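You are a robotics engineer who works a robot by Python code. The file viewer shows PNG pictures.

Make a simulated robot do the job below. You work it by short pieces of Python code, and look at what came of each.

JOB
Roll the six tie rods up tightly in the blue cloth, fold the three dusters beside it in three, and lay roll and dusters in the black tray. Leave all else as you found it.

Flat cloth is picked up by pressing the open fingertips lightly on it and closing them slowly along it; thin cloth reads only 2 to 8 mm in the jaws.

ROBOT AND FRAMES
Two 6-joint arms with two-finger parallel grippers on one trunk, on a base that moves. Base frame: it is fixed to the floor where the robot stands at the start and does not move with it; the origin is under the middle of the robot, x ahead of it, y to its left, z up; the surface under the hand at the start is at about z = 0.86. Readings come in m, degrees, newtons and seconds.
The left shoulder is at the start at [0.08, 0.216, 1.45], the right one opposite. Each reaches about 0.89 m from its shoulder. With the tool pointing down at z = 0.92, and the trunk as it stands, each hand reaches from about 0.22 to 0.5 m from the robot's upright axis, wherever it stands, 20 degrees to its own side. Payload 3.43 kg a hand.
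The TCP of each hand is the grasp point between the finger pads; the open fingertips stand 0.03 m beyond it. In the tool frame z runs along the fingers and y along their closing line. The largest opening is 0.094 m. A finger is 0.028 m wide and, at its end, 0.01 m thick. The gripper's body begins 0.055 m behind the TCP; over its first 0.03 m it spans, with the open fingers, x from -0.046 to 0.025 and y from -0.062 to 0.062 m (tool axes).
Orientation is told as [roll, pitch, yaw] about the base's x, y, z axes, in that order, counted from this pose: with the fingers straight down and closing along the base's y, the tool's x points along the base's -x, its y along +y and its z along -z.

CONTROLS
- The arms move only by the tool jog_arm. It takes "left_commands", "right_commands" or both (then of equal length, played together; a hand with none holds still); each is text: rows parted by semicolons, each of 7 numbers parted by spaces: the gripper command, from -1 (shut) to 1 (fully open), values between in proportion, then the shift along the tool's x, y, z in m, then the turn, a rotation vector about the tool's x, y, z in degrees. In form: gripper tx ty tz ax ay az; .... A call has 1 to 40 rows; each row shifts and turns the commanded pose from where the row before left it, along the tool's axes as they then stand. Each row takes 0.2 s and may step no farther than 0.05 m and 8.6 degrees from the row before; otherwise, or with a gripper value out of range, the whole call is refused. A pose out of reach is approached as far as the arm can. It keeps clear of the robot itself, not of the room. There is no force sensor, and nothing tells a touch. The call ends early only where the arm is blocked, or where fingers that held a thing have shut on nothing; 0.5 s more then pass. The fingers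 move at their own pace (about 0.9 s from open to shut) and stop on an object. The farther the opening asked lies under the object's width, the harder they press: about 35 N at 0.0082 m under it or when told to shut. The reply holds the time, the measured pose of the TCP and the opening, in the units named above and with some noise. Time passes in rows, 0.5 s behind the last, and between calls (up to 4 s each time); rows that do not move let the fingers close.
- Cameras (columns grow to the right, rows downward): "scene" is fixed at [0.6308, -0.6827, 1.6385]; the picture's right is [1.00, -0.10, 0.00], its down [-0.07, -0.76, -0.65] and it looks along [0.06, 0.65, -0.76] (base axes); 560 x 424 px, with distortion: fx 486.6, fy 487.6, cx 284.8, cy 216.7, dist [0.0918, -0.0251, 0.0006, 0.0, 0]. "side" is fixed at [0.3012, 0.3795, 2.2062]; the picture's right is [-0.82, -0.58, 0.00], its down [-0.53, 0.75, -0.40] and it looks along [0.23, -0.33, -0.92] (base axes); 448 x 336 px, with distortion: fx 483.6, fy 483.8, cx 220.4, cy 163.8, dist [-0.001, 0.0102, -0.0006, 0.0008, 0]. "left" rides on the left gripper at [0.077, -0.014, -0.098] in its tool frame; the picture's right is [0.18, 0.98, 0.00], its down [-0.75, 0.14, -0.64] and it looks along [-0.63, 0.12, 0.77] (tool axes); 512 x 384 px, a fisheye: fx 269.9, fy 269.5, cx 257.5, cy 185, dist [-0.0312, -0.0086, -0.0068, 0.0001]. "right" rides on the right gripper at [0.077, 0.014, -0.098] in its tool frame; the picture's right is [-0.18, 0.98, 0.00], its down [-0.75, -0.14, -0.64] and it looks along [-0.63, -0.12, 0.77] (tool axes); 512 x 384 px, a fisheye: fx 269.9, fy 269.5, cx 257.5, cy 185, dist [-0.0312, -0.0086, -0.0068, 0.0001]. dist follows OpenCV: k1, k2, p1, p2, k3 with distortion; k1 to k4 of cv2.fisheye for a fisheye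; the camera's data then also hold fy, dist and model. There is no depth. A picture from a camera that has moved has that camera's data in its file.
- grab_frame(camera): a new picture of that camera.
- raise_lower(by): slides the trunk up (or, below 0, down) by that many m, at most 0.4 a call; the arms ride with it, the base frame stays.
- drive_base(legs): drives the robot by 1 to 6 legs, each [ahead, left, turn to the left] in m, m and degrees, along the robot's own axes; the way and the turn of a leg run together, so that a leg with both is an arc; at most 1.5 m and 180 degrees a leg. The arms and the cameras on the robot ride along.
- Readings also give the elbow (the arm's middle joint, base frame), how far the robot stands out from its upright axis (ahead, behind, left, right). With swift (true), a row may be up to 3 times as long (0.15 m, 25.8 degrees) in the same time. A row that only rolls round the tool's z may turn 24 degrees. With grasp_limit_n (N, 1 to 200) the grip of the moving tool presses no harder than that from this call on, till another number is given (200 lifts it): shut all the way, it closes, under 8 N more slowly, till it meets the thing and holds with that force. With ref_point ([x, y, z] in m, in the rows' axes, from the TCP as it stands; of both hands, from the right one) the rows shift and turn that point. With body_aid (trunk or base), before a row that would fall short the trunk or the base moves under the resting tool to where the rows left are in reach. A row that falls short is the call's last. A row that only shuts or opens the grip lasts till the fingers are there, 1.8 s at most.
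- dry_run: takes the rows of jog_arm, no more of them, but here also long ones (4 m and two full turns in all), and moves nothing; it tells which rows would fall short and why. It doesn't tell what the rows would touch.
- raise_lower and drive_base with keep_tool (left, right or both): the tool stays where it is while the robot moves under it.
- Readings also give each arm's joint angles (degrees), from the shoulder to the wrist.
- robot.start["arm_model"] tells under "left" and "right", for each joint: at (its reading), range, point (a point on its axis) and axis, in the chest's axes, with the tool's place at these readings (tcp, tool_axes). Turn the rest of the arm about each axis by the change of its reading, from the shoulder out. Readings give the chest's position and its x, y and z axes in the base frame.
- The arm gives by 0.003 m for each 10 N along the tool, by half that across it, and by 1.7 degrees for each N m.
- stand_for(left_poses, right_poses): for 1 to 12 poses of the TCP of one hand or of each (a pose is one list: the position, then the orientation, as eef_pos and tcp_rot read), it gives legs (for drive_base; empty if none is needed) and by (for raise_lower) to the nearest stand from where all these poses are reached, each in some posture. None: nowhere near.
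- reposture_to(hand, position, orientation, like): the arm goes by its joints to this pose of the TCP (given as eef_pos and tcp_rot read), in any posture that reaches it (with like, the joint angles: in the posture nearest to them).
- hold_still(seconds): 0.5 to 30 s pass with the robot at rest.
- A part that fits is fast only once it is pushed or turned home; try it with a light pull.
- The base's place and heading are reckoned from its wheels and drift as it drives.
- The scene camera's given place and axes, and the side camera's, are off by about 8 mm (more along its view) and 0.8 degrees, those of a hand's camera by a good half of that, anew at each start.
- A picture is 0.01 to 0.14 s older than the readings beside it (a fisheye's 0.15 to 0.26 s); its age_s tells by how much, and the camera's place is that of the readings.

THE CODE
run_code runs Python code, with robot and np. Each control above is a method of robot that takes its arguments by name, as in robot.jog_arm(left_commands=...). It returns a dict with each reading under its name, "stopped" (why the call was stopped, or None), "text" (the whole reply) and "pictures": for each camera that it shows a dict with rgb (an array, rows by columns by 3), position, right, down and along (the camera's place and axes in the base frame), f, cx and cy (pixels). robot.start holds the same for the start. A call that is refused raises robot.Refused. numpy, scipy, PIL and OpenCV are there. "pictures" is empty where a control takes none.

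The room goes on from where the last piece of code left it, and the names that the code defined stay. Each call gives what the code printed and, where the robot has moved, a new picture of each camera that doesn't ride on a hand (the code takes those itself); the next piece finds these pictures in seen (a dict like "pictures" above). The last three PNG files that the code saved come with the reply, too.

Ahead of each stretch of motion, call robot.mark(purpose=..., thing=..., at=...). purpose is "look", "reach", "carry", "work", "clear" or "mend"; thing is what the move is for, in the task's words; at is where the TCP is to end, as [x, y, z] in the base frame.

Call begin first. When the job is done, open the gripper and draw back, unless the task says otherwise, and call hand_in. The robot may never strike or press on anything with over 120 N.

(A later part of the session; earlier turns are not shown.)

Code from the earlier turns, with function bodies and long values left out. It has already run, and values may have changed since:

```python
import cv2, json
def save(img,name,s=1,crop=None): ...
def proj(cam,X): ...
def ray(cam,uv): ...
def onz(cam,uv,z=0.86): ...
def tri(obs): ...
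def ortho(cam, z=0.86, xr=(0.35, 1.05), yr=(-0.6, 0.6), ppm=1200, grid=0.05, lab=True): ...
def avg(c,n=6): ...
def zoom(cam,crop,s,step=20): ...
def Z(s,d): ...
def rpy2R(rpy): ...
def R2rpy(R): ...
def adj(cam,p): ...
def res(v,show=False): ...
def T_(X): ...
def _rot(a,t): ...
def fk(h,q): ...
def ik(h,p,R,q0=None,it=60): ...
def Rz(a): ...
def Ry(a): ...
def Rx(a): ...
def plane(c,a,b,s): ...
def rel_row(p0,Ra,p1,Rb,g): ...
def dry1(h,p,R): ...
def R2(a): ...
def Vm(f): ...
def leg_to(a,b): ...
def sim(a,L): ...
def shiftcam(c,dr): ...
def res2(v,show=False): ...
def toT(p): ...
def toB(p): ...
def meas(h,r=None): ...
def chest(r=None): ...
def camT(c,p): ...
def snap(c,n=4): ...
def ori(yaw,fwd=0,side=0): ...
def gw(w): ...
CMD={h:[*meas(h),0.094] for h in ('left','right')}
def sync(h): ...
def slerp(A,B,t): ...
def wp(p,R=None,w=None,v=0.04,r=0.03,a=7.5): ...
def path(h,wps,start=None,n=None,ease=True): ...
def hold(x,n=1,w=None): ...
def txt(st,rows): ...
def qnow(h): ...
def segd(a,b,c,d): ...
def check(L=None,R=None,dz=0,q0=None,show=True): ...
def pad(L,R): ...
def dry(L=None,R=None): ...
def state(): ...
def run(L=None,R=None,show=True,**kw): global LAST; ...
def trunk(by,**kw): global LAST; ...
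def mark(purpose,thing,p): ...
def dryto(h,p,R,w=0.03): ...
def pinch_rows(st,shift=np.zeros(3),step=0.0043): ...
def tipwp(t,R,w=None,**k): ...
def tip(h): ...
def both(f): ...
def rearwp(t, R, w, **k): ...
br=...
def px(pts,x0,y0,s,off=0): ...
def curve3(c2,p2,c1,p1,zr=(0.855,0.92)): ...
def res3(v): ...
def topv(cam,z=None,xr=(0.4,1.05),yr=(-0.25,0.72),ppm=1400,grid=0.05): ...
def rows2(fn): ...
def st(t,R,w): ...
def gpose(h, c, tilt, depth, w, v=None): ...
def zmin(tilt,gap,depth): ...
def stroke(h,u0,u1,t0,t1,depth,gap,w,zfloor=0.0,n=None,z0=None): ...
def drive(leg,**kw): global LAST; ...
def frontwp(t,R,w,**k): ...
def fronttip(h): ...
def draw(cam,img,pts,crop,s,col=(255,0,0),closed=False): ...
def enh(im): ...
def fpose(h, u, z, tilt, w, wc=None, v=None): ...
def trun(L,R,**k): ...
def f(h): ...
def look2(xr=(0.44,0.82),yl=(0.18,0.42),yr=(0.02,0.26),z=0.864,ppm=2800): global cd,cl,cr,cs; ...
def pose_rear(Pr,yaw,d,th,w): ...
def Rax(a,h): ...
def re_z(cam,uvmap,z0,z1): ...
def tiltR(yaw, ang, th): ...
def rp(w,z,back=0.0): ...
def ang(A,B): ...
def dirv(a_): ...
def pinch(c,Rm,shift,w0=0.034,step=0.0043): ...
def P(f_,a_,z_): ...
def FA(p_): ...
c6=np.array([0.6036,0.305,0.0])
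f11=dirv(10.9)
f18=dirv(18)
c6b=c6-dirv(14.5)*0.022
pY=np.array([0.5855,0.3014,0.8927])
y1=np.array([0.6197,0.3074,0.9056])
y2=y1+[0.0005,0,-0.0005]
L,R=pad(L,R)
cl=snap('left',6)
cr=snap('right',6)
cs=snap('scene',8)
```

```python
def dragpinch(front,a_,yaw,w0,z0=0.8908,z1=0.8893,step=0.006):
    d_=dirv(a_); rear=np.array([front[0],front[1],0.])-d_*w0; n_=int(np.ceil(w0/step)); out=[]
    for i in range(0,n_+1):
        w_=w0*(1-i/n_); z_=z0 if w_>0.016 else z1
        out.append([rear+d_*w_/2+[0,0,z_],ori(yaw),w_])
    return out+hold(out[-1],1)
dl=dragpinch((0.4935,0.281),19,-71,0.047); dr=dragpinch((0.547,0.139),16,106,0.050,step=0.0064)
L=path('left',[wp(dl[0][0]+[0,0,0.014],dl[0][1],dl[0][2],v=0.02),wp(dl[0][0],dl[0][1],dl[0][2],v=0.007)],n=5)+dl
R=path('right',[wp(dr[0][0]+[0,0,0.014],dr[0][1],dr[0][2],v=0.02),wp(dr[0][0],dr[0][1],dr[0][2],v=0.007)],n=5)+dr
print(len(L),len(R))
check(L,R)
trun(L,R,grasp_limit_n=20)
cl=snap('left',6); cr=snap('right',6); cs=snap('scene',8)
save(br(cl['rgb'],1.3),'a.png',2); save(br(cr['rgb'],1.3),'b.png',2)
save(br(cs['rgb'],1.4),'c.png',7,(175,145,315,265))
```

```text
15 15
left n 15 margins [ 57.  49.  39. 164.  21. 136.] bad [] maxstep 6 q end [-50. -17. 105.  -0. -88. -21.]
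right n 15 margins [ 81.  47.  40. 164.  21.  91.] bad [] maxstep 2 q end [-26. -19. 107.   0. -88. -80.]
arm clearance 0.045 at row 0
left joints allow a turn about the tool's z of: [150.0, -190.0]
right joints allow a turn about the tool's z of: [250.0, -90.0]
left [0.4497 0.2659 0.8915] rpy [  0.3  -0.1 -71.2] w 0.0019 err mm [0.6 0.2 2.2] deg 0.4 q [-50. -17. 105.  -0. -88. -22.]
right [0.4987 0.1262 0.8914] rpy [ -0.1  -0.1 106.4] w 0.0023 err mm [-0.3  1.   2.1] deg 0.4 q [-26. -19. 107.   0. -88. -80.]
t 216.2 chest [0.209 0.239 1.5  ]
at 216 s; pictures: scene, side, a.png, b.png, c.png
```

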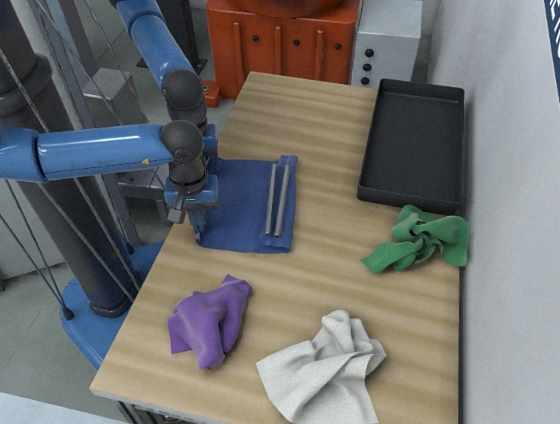

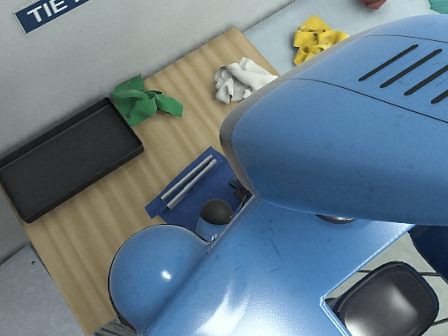

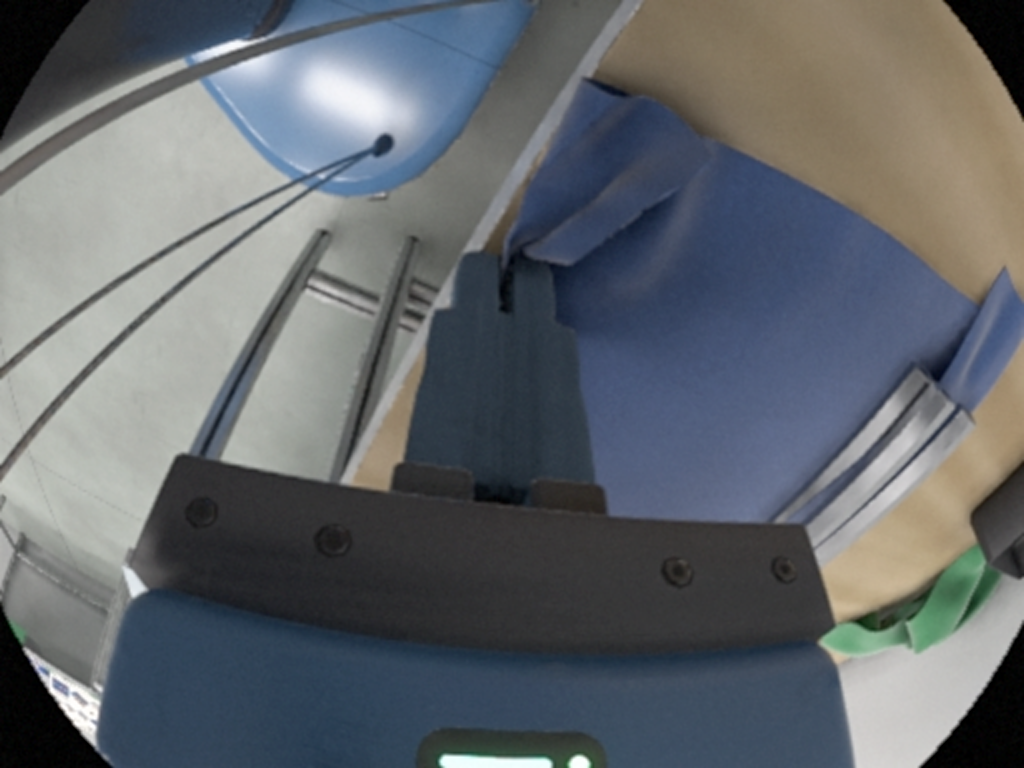

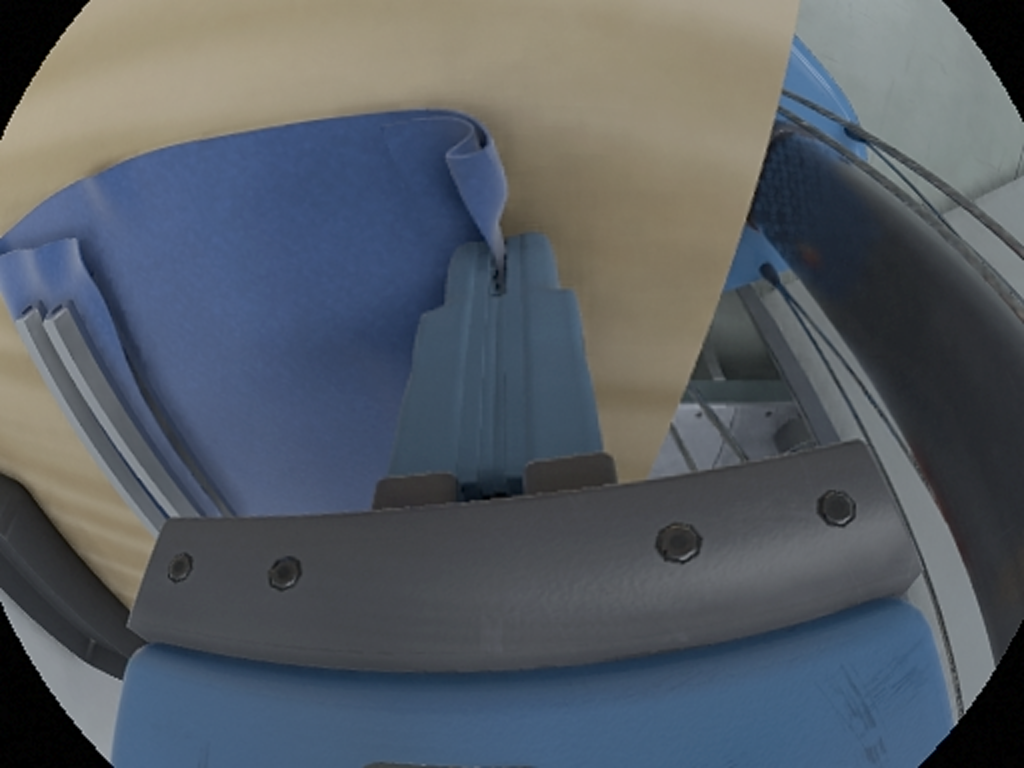

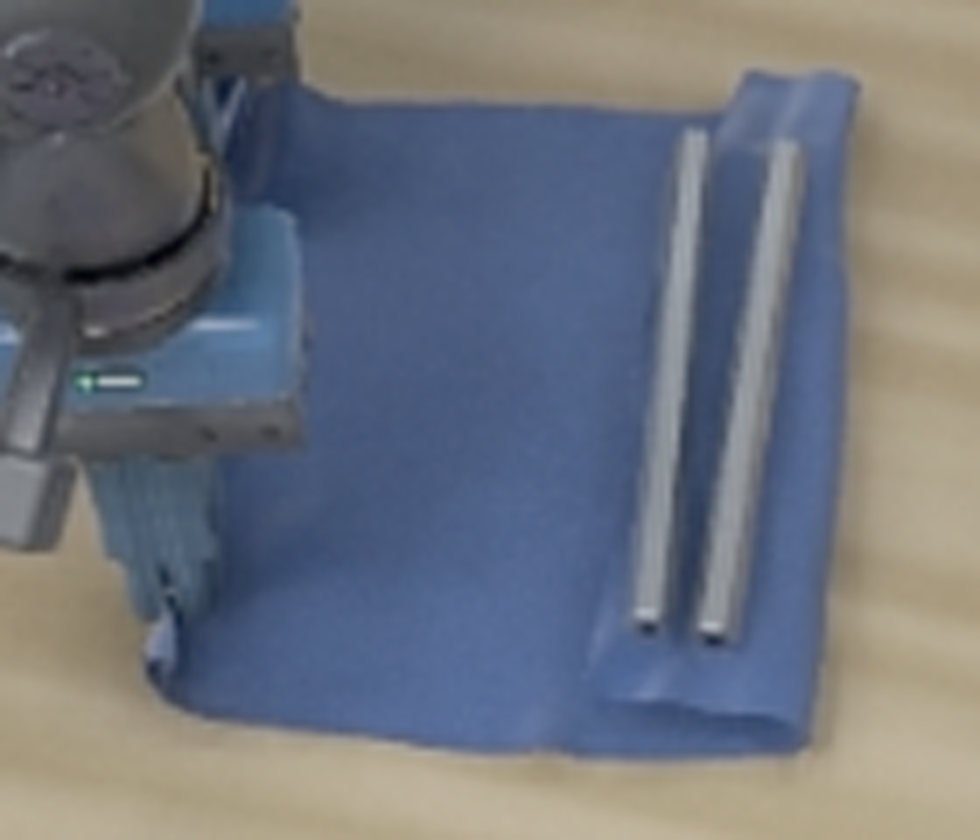

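```python
cd=snap('side',8)
save(br(topv(cd,0.886,(0.56,0.74),(0.07,0.41),2900,0.02),1.4),'a.png')
for nm,b,z in (('Y right',(649,627),0.876),('X right',(713,634),0.876),('Y left',(693,130),0.882),('X left',(786,140),0.882)):
    print(nm,np.round(onz(cs,(175+b[0]/7,145+b[1]/7),z),4))
print(np.round(onz(cr,(28.5,156),0.880),4),np.round(onz(cr,(15.5,154),0.880),4))
print(tip('left'),tip('right'))
```

```text
Y right [0.6414 0.1311 0.876 ]
X right [0.66  0.133 0.876]
Y left [0.6041 0.3266 0.882 ]
X left [0.6345 0.3292 0.882 ]
[0.6407 0.132  0.88  ] [0.6558 0.1307 0.88  ]
[0.4498 0.2659 0.8615] [0.4987 0.1263 0.8614]
at 216 s; pictures: a.png
```

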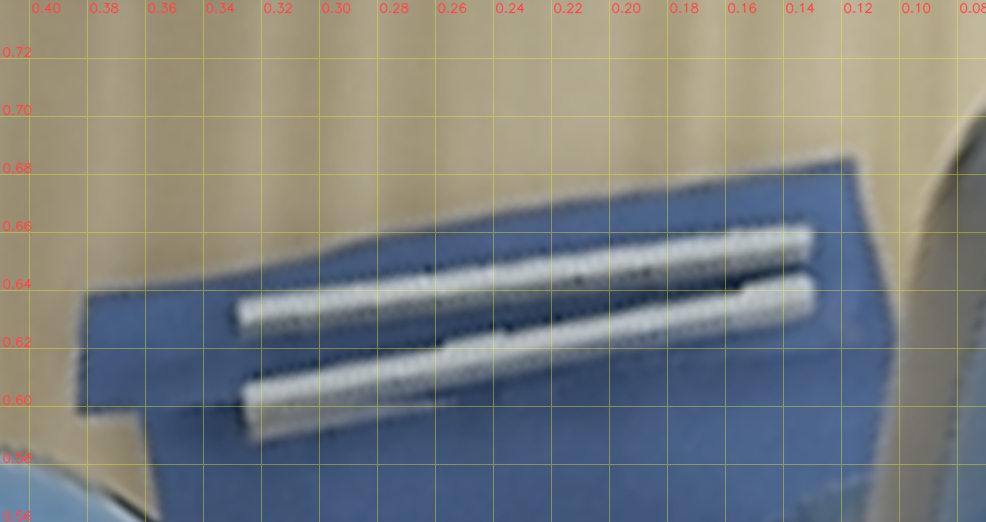

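```python
AG=10.8; fa=dirv(AG); aa=dirv(AG+90); O2=np.array([0.6395,0.131,0.861])
print(FA(tip('left')),FA(tip('right')))
aL=171; aR=19
def twp(f_,a_,z_,yaw,w=0.0,**k): return wp(P(f_,a_,z_+30),ori(yaw),w,**k)
L=path('left',[twp(-150,169,22,-73,v=0.015),twp(-95,aL,64,-77,v=0.03),twp(0,aL,78,-79.2,v=0.03),twp(75,aL,66,-79.2,v=0.03),twp(104,aL,42,-79.2,v=0.02)],n=15)
R=path('right',[twp(-130,21,22,105,v=0.015),twp(-82,aR,62,102,v=0.03),twp(0,aR,76,100.8,v=0.03),twp(60,aR,64,100.8,v=0.03),twp(86,aR,42,100.8,v=0.02)],n=15)
check(L,R)
mark('work','blue cloth tail',P(101,aR,33))
trun(L,R)
cl=snap('left',6); cr=snap('right',6); cs=snap('scene',8); cd=snap('side',6)
save(br(cl['rgb'],1.3),'a.png',2); save(br(cr['rgb'],1.3),'b.png',2)
save(br(cs['rgb'],1.4),'c.png',7,(225,135,355,265))
```

```text
[-161.   168.     0.5] [-139.2   21.7    0.4]
left n 15 margins [ 58.  49.  36. 164.  12. 111.] bad [] maxstep 5 q end [-18.  14.  79.  -0. -93. -61.]
right n 15 margins [ 81.  47.  36. 164.  13.  89.] bad [] maxstep 5 q end [-18.  16.  76.   0. -92. -83.]
arm clearance 0.045 at row 0
left joints allow a turn about the tool's z of: [110.0, -230.0]
right joints allow a turn about the tool's z of: [250.0, -90.0]
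left [0.7102 0.3181 0.933 ] rpy [ -0.1  -0.3 -79.3] w 0.0019 err mm [ 0.6 -0.3  0. ] deg 0.3 q [-18.  14.  79.   0. -93. -62.]
right [0.7205 0.1675 0.933 ] rpy [ -0.1   0.  100.9] w 0.0019 err mm [0.1 1.7 0. ] deg 0.1 q [-18.  16.  77.   0. -92. -82.]
t 219.7 chest [0.21  0.239 1.5  ]
at 220 s; pictures: scene, side, a.png, b.png, c.png
```

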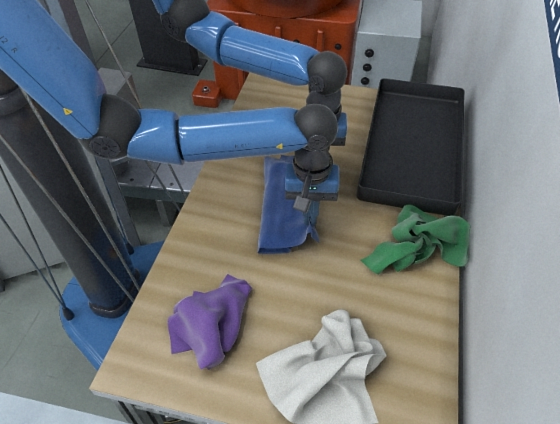

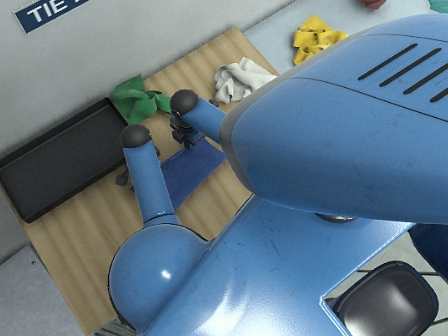

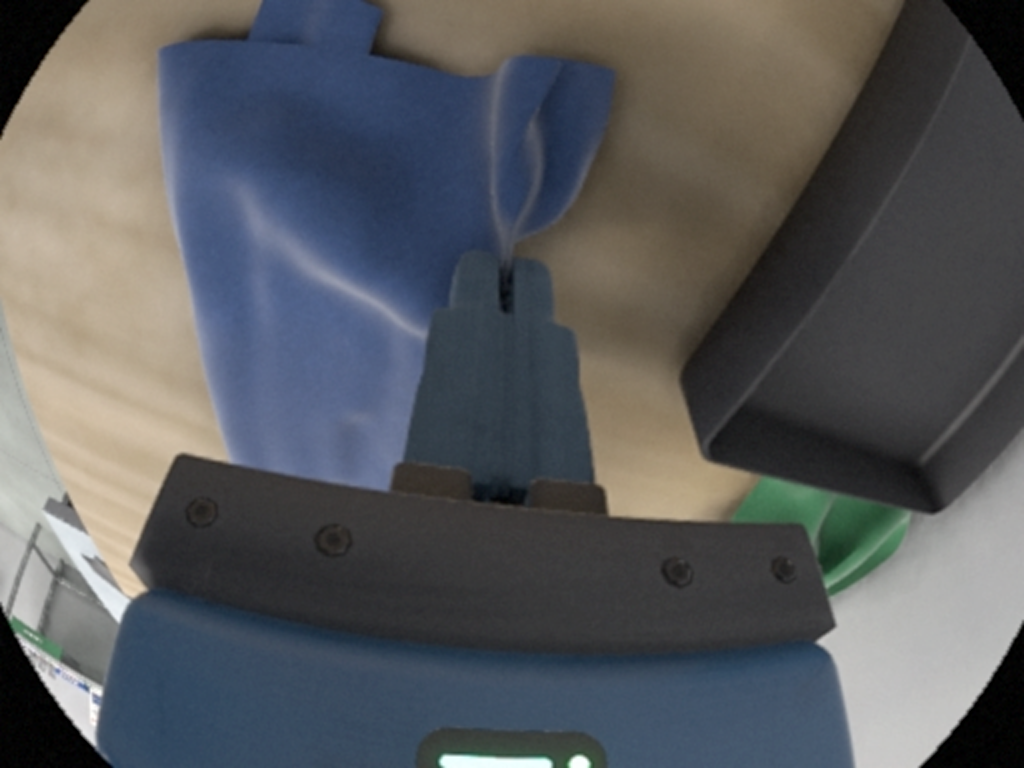

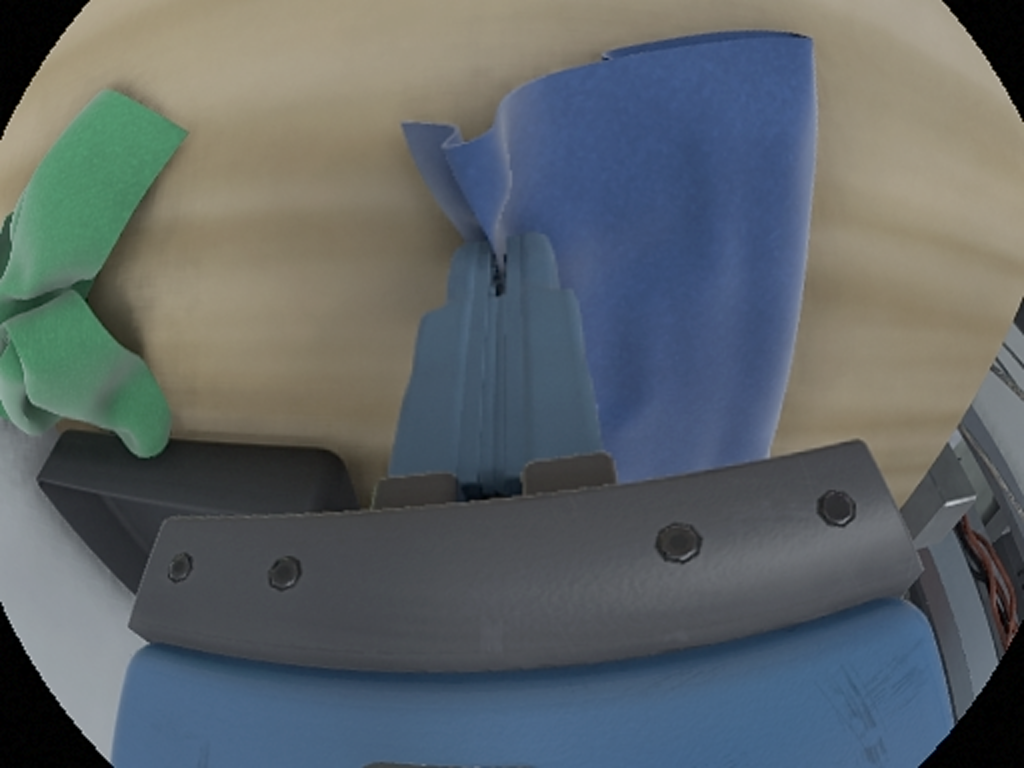

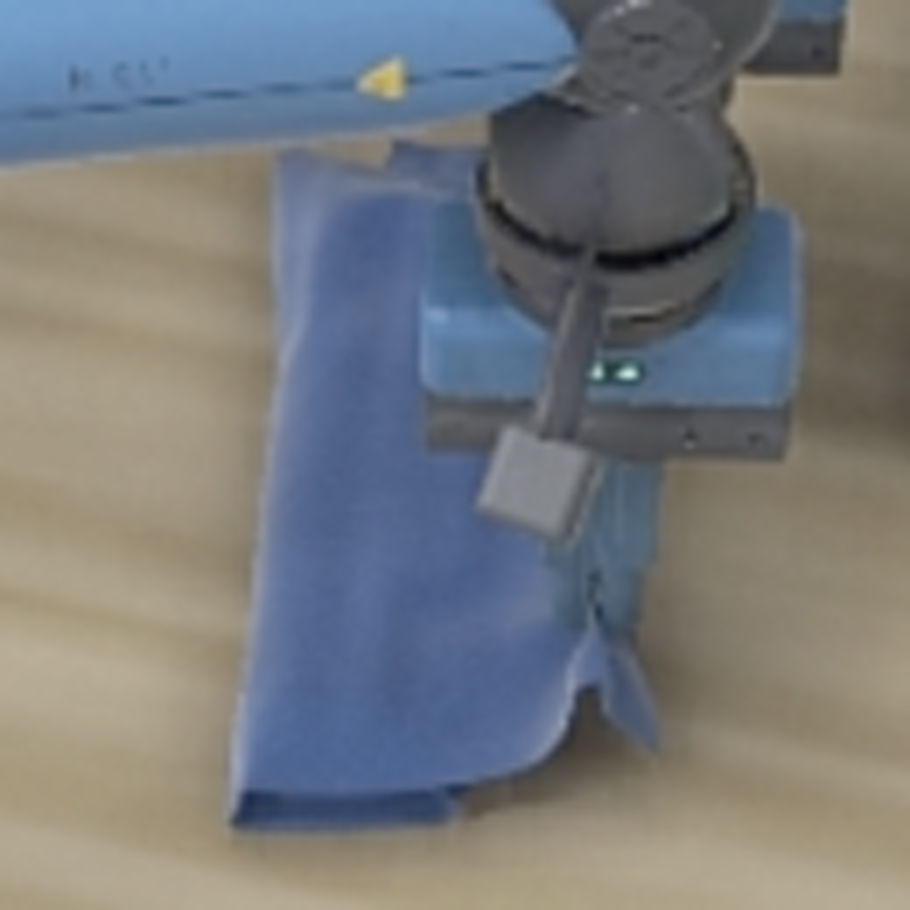

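```python
def fmap(cam,z,fr=(-40,150),ar=(-50,260),ppm=3.2,g=1.5):
    # top view in the pile's frame: up = +f, left = +a
    H_=int((fr[1]-fr[0])*ppm); W_=int((ar[1]-ar[0])*ppm)
    ff,a2=np.meshgrid(fr[1]-np.arange(H_)/ppm,ar[1]-np.arange(W_)/ppm,indexing='ij')
    X_=O2+fa*ff[...,None]*1e-3+aa*a2[...,None]*1e-3+np.array([0,0,z*1e-3])
    uv=np.array(proj(cam,X_.reshape(-1,3))).reshape(H_,W_,2).astype(np.float32)
    im=cv2.remap(np.ascontiguousarray(br(cam['rgb'],g)).astype(np.uint8),uv[...,0],uv[...,1],cv2.INTER_CUBIC)
    for f_ in range(int(np.ceil(fr[0]/10))*10,fr[1],10):
        y_=int((fr[1]-f_)*ppm); cv2.line(im,(0,y_),(W_,y_),(200,200,0) if f_%50 else (255,80,0),1)
        if f_%20==0: cv2.putText(im,str(f_),(2,y_-2),0,0.45,(255,0,0),1)
    for a_ in range(int(np.ceil(ar[0]/20))*20,ar[1],20):
        x_=int((ar[1]-a_)*ppm); cv2.line(im,(x_,0),(x_,H_),(200,200,0),1); cv2.putText(im,str(a_),(x_+2,12),0,0.45,(255,0,0),1)
    return im
save(fmap(cd,7),'a.png'); save(fmap(cs,4),'b.png')
```

```text
at 220 s; pictures: a.png, b.png
```

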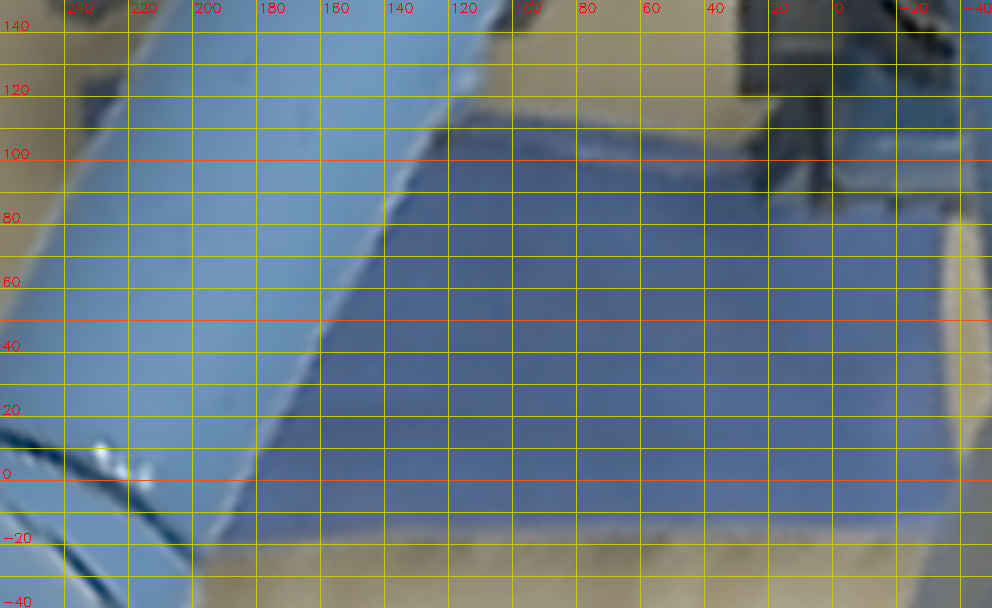

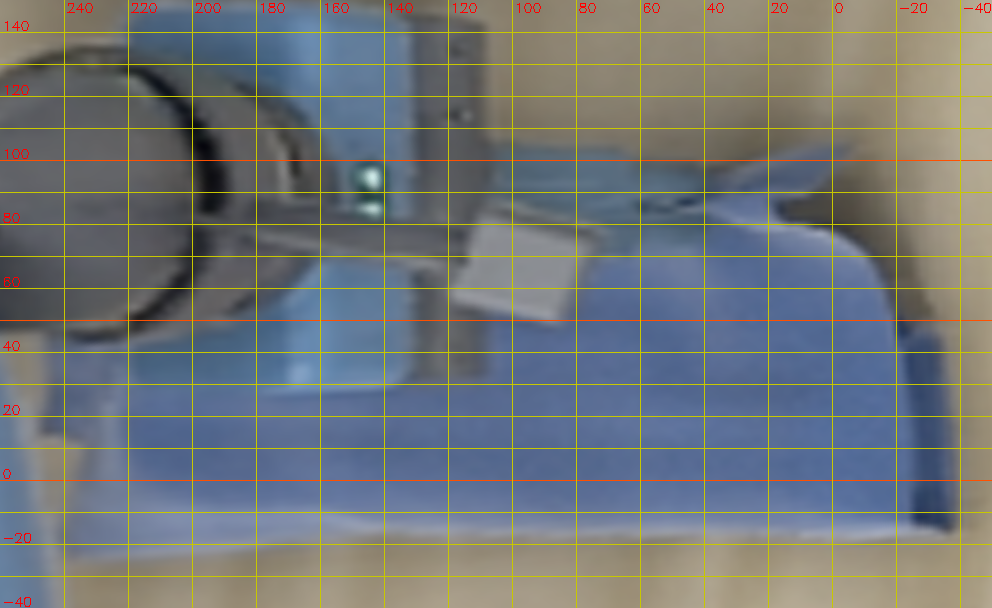

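```python
L=path('left',[twp(119,aL,26,-79.2,v=0.014),twp(125,aL,3,-79.2,v=0.012)],n=5)
R=path('right',[twp(98,aR,26,100.8,v=0.014),twp(102.5,aR,3,100.8,v=0.012)],n=5)
trun(L,R)
cl=snap('left',6); cr=snap('right',6); cs=snap('scene',8); cd=snap('side',6)
save(br(cl['rgb'],1.3),'a.png',2); save(br(cr['rgb'],1.3),'b.png',2)
save(np.vstack([fmap(cd,7,fr=(-40,100)),fmap(cs,4,fr=(-40,100))]),'c.png')
```

```text
left joints allow a turn about the tool's z of: [110.0, -230.0]
right joints allow a turn about the tool's z of: [250.0, -90.0]
left [0.7308 0.3218 0.8945] rpy [ -0.2  -0.4 -79.3] w 0.0019 err mm [ 0.6 -0.6  0.5] deg 0.5 q [-17.  18.  66.   0. -84. -63.]
right [0.7365 0.1702 0.8943] rpy [ -0.2  -0.1 100.9] w 0.0019 err mm [-0.2  1.4  0.3] deg 0.2 q [-18.  20.  64.   0. -84. -83.]
t 221.3 chest [0.21  0.239 1.5  ]
at 221 s; pictures: scene, side, a.png, b.png, c.png
```

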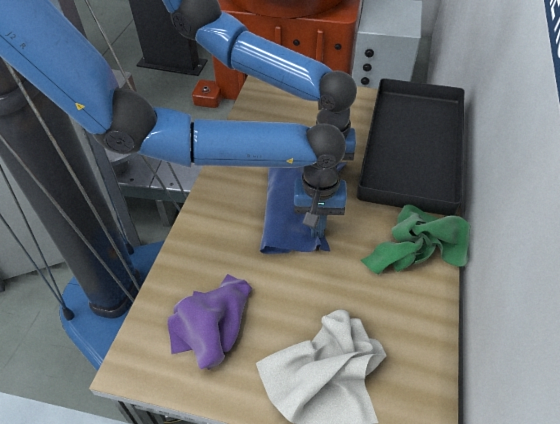

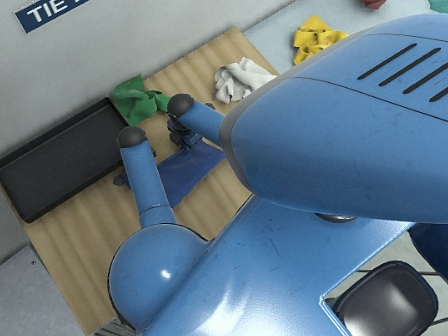

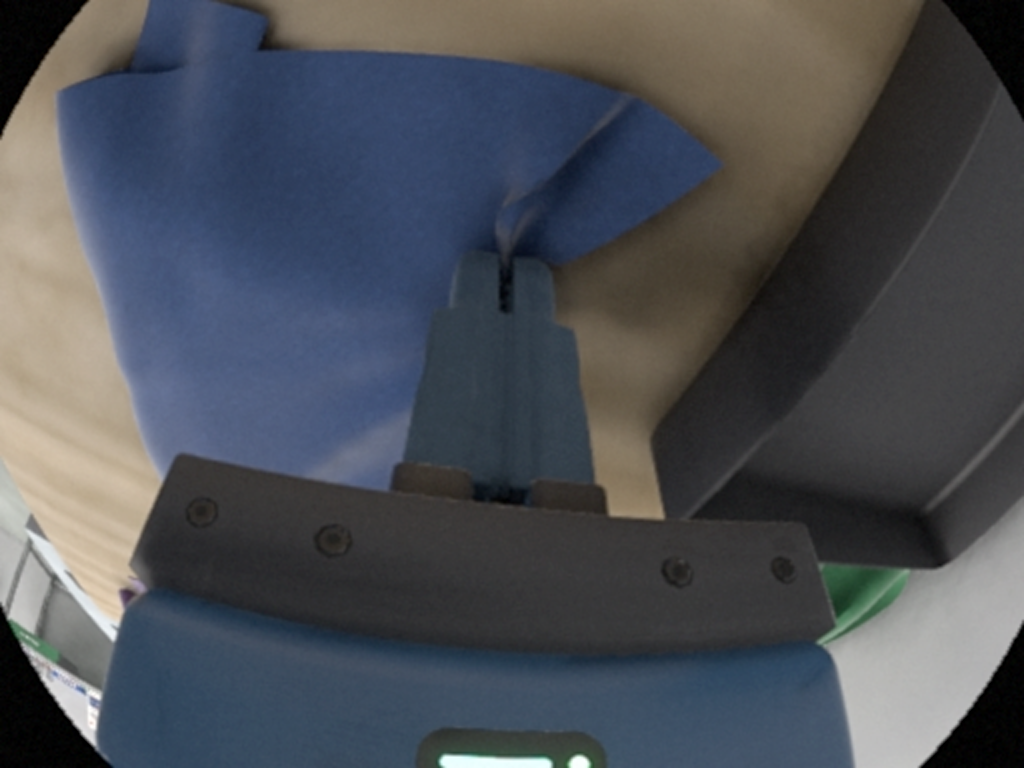

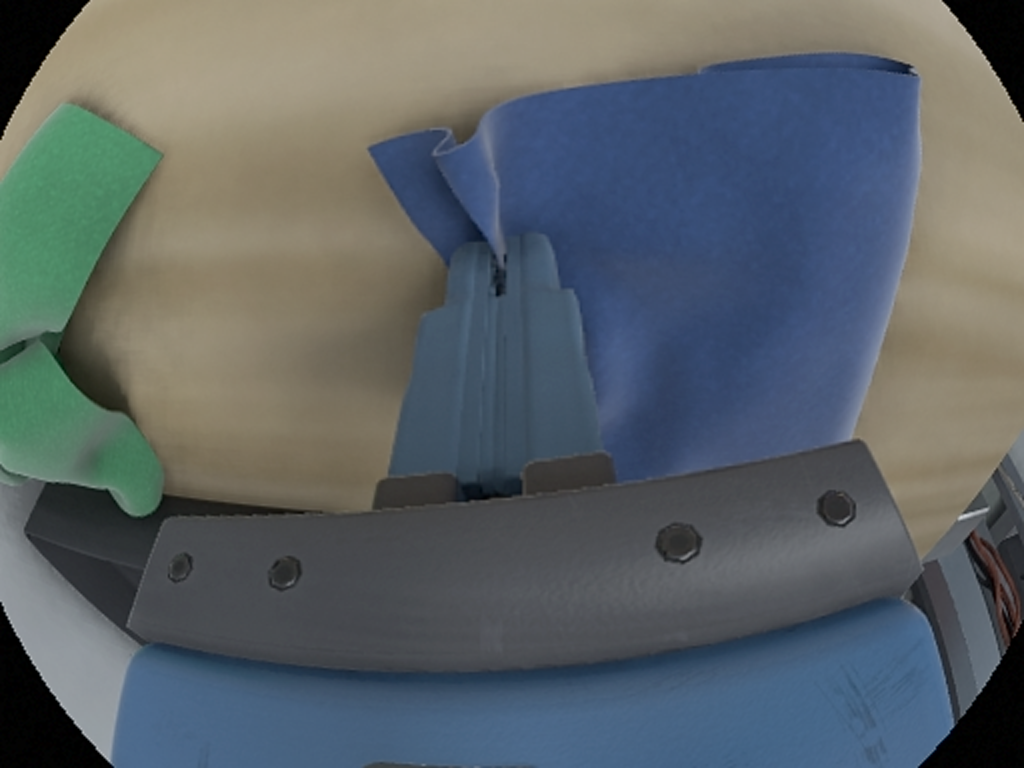

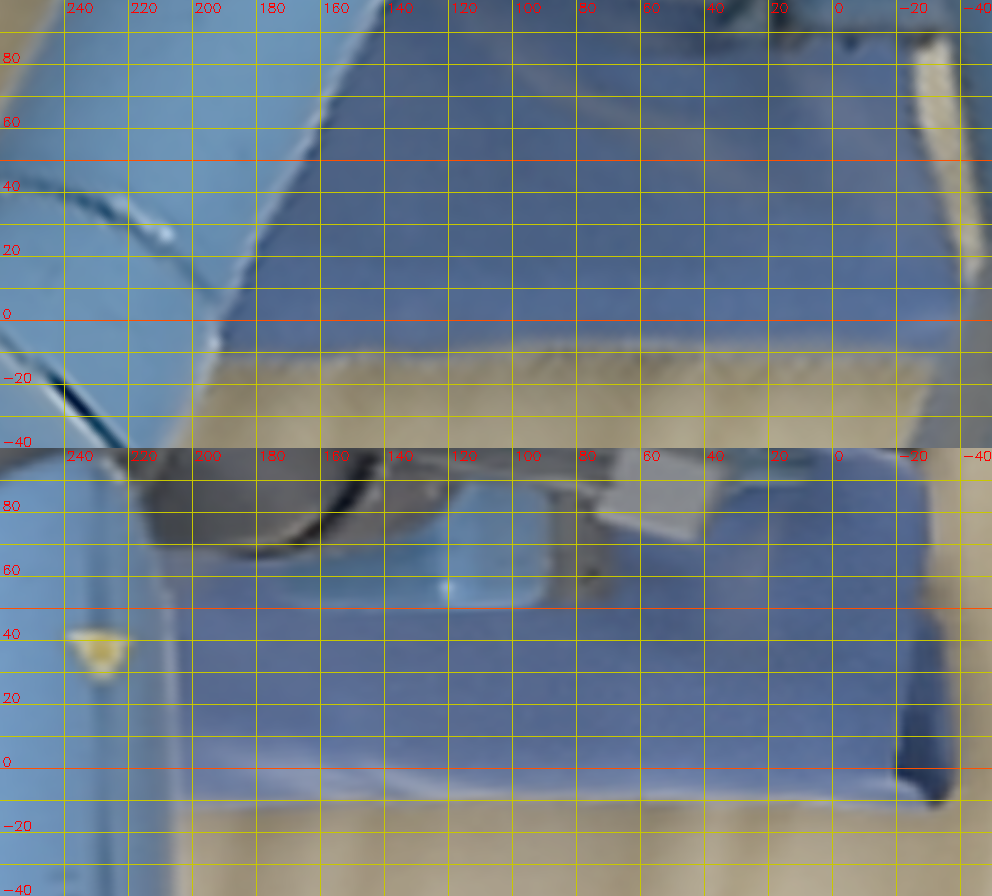

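```python
import dis
cs={c:snap(c) for c in ['scene','side','left','right']}
print({k:type(v) for k,v in cs.items()})
print(cs['left'].keys())
from PIL import Image
a_=np.hstack([br(cs['left']['rgb'],1.3),br(cs['right']['rgb'],1.3)])
save(a_,'hands.png',1.7)
save(cs['scene']['rgb'],'scene.png',2.5)
save(cs['side']['rgb'],'side.png',3)
```

```text
{'scene': <class 'dict'>, 'side': <class 'dict'>, 'left': <class 'dict'>, 'right': <class 'dict'>}
dict_keys(['position', 'right', 'down', 'along', 'f', 'cx', 'cy', 'fy', 'dist', 'model', 'age_s', 'rgb'])
at 221 s; pictures: hands.png, scene.png, side.png
```

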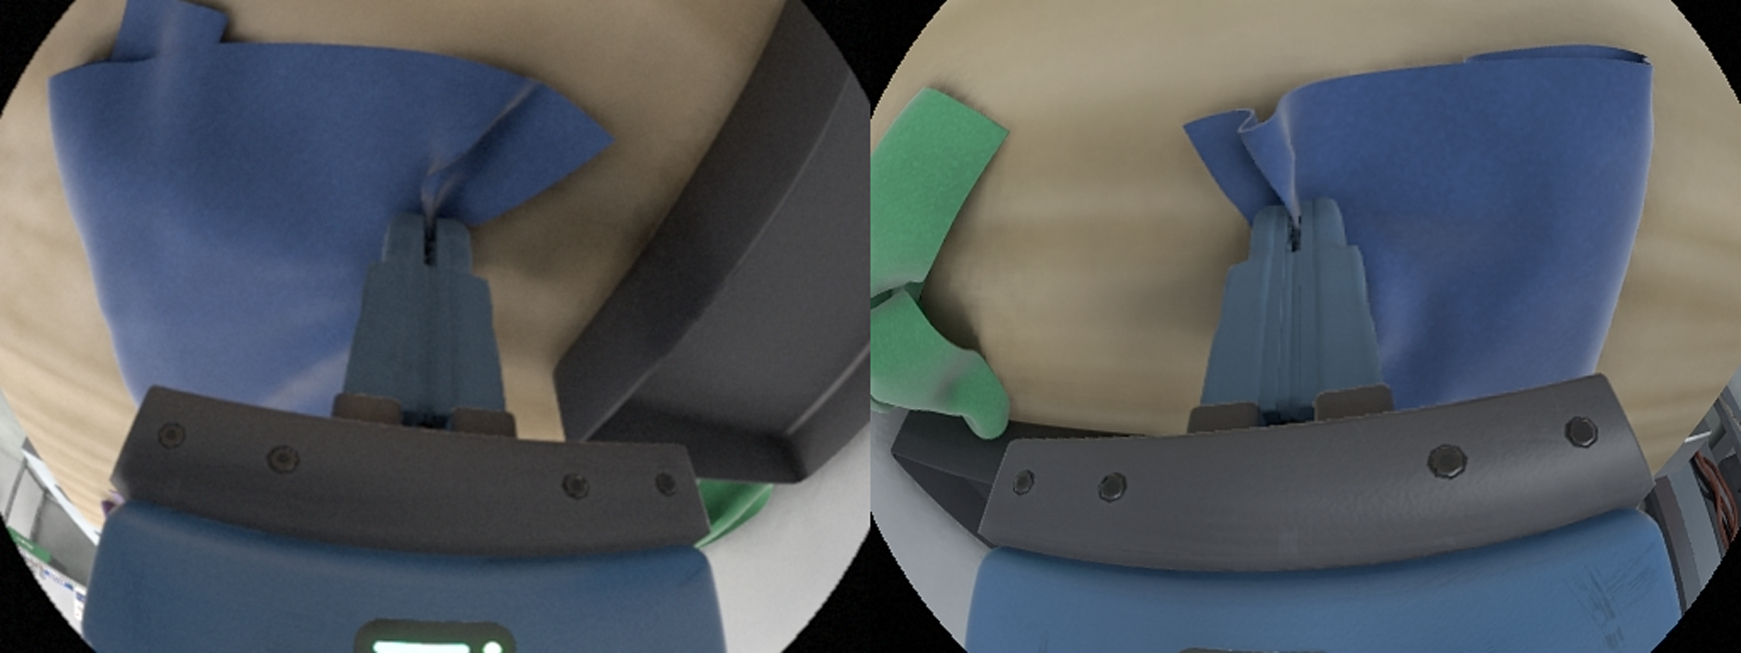

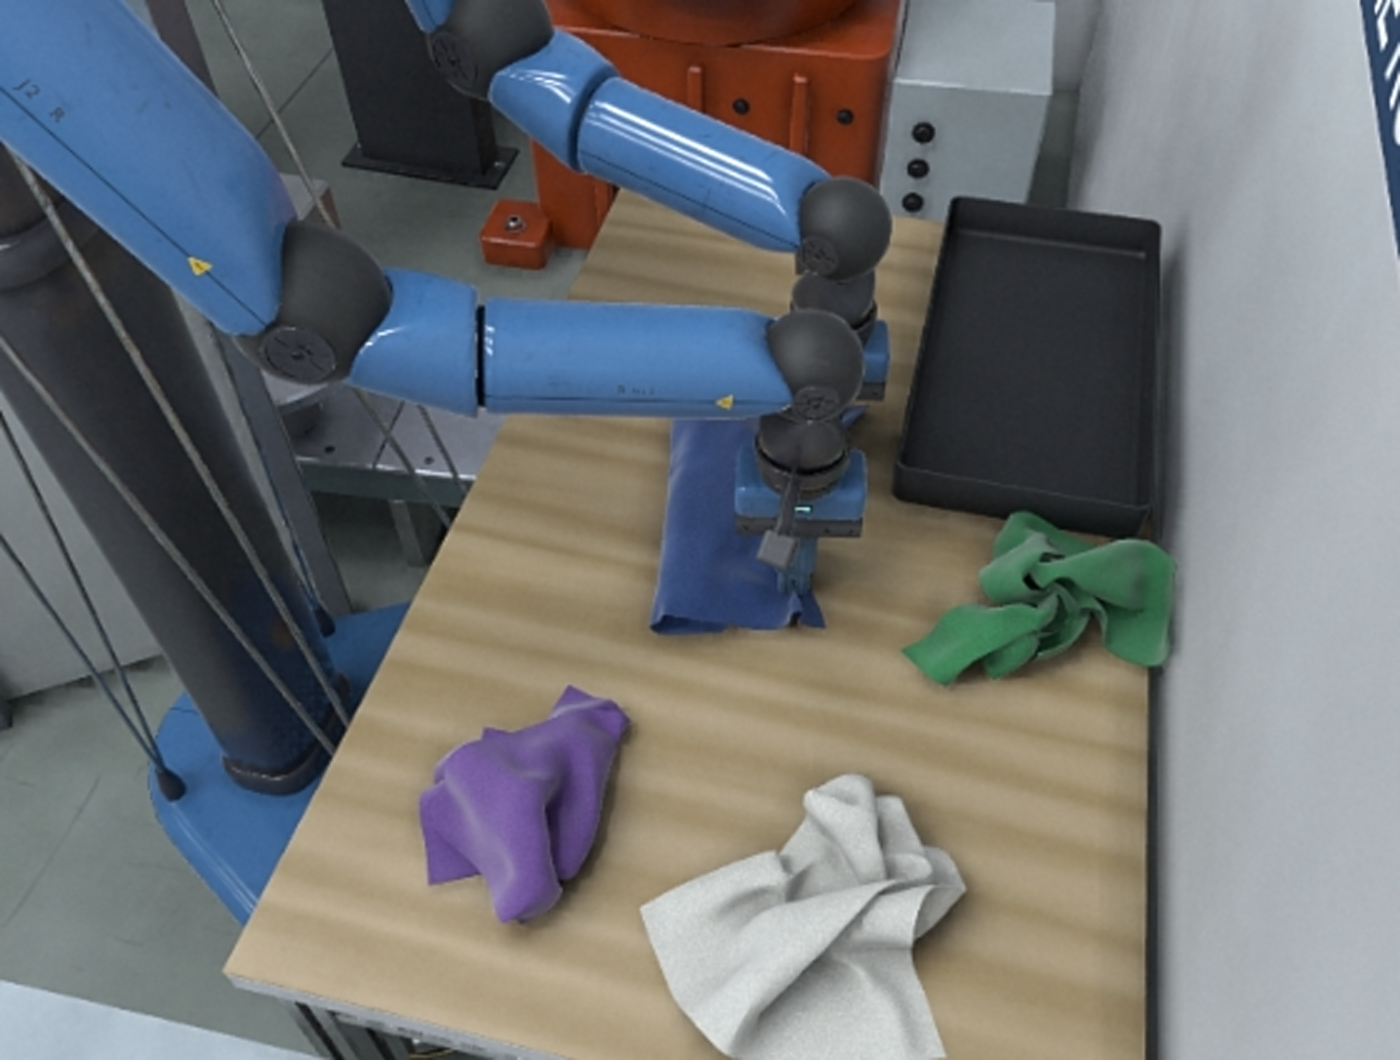

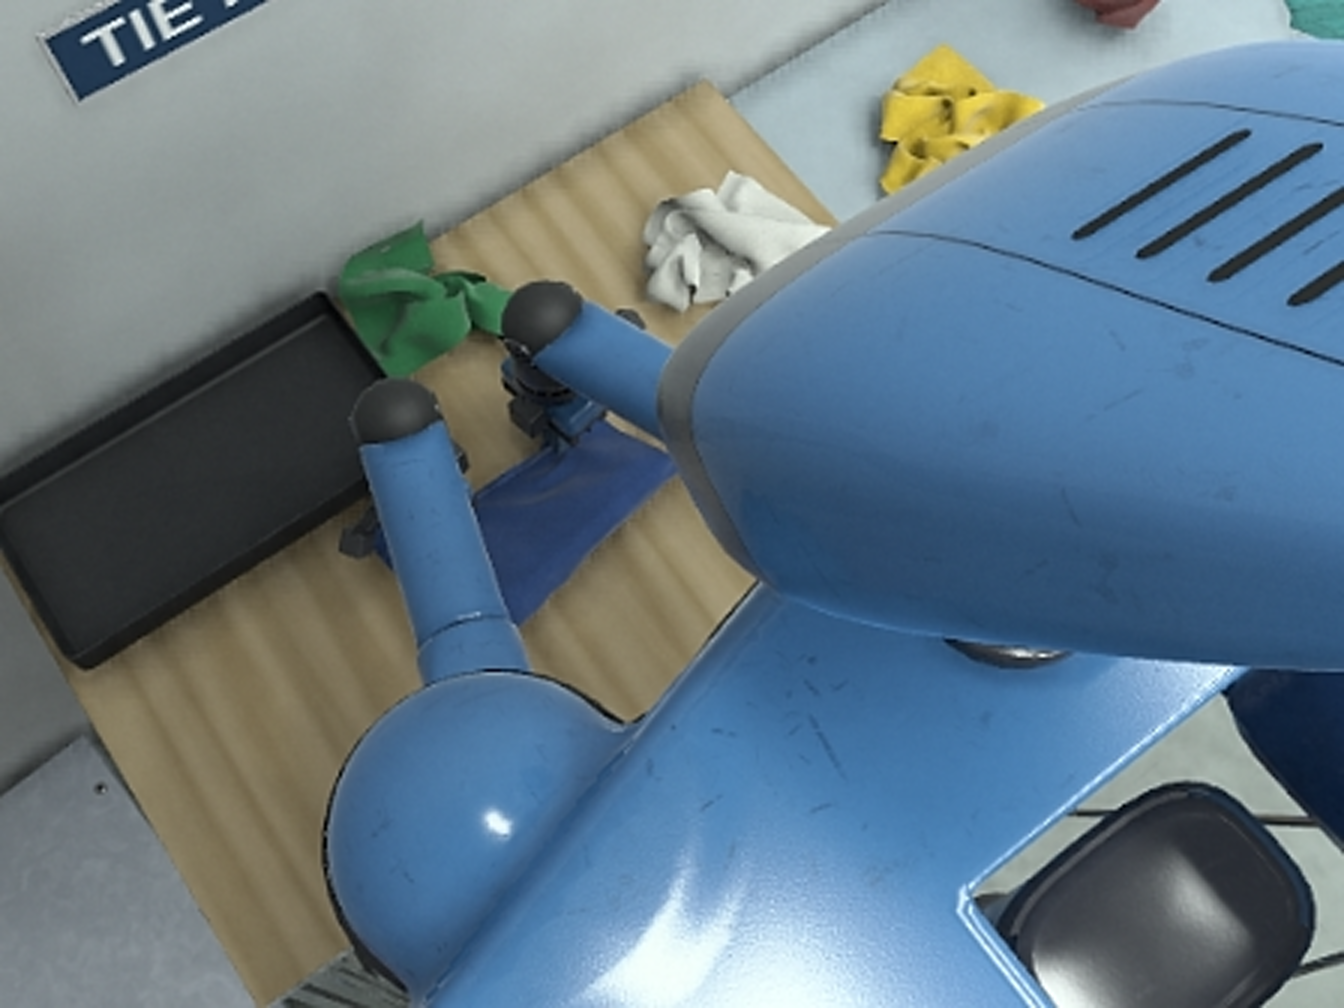

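```python
yl,yr=-79.2,100.8
mark('reach','blue cloth roll',P(20.5,162,32.5))
st=CMD['left']
L=hold(st,2,0.014)
L+=path('left',[twp(125,171,22,yl,0.016,v=0.03),twp(90,167,48,yl,0.04,v=0.04),twp(20.5,162,44,yl,0.068,v=0.035)],start=L[-1])
print(len(L)); check(L,None)
r=run(L,None,grasp_limit_n=40)
cl=snap('left'); cr=snap('right')
save(br(cl['rgb'],1.3),'l.png',2.5)
m=fmap(cl,12,(-40,150),(100,270),5)
print(type(m))
save(m,'m.png')
```

```text
7
left n 7 margins [ 82.  69.  53. 164.  18. 109.] bad [] maxstep 10 q end [-25.   3.  94.  -0. -97. -54.]
right n 7 margins [ 89.  86.  61. 164.  32.  89.] bad [] maxstep 0 q end [-18.  20.  63.   0. -83. -83.]
arm clearance 0.050 at row 0
left joints allow a turn about the tool's z of: [110.0, -220.0]
left [0.6296 0.2944 0.9351] rpy [ -0.2   0.1 -79.3] w 0.068 err mm [0.3 0.4 0.1] deg 0.3 q [-25.   3.  94.   0. -97. -54.]
right [0.7364 0.1702 0.8943] rpy [ -0.1   0.1 100.9] w 0.0019 err mm [-0.3  1.3  0.3] deg 0.2 q [-18.  20.  64.  -0. -84. -83.]
t 223.5 chest [0.209 0.239 1.5  ]
<class 'numpy.ndarray'>
at 224 s; pictures: scene, side, l.png, m.png
```

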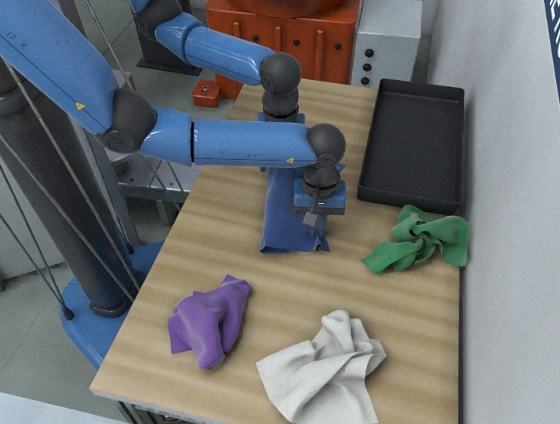

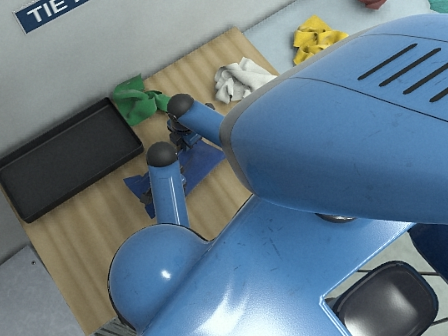

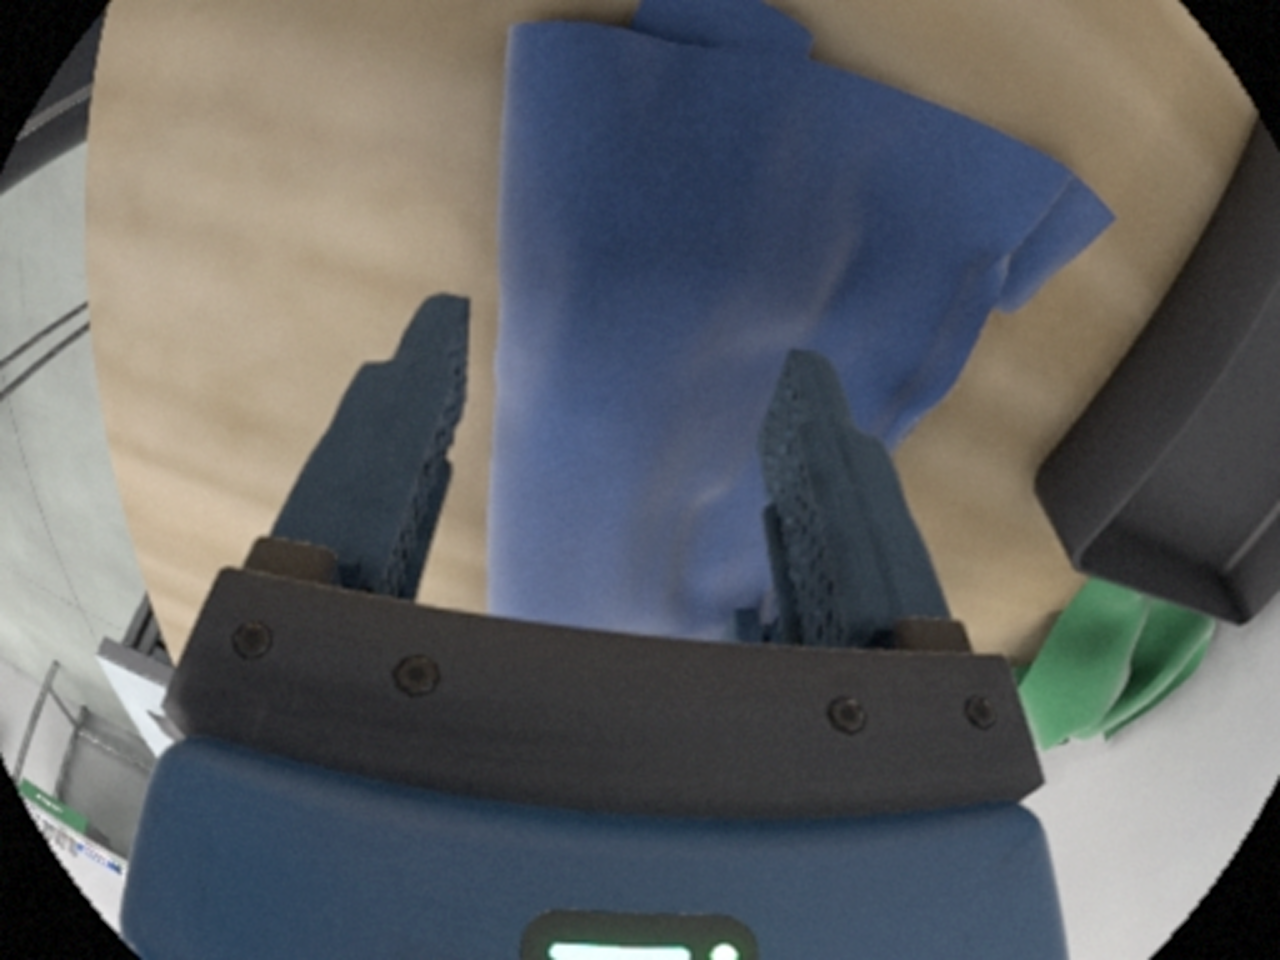

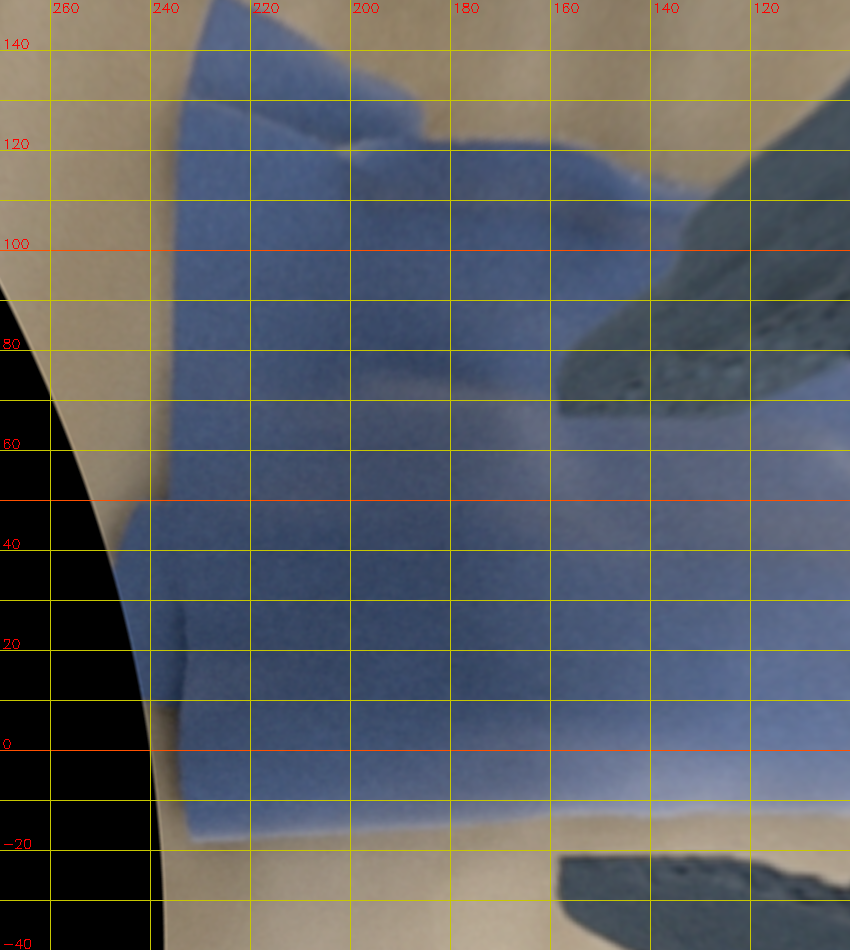

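```python
L=path('left',[twp(18.5,162,24,yl,0.072,v=0.015),twp(18.5,162,2.8,yl,0.072,v=0.008)])
print(len(L))
r=run(L,None)
cl=snap('left'); cr=snap('right')
save(np.hstack([br(cl['rgb'],1.3),br(cr['rgb'],1.3)]),'hands.png',1.8)
cs_=snap('scene')
save(zoom(cs_,(230,150,370,270),8),'sc.png')
```

```text
5
left joints allow a turn about the tool's z of: [110.0, -220.0]
left [0.6281 0.2937 0.8942] rpy [ -0.3   0.1 -79.3] w 0.0718 err mm [0.8 0.1 0.4] deg 0.3 q [-25.   4.  86.   0. -90. -54.]
right [0.7364 0.1702 0.8942] rpy [ -0.1   0.1 100.9] w 0.0019 err mm [-0.3  1.3  0.2] deg 0.2 q [-18.  20.  64.  -0. -84. -83.]
t 224.9 chest [0.21  0.239 1.5  ]
at 225 s; pictures: scene, side, hands.png, sc.png
```

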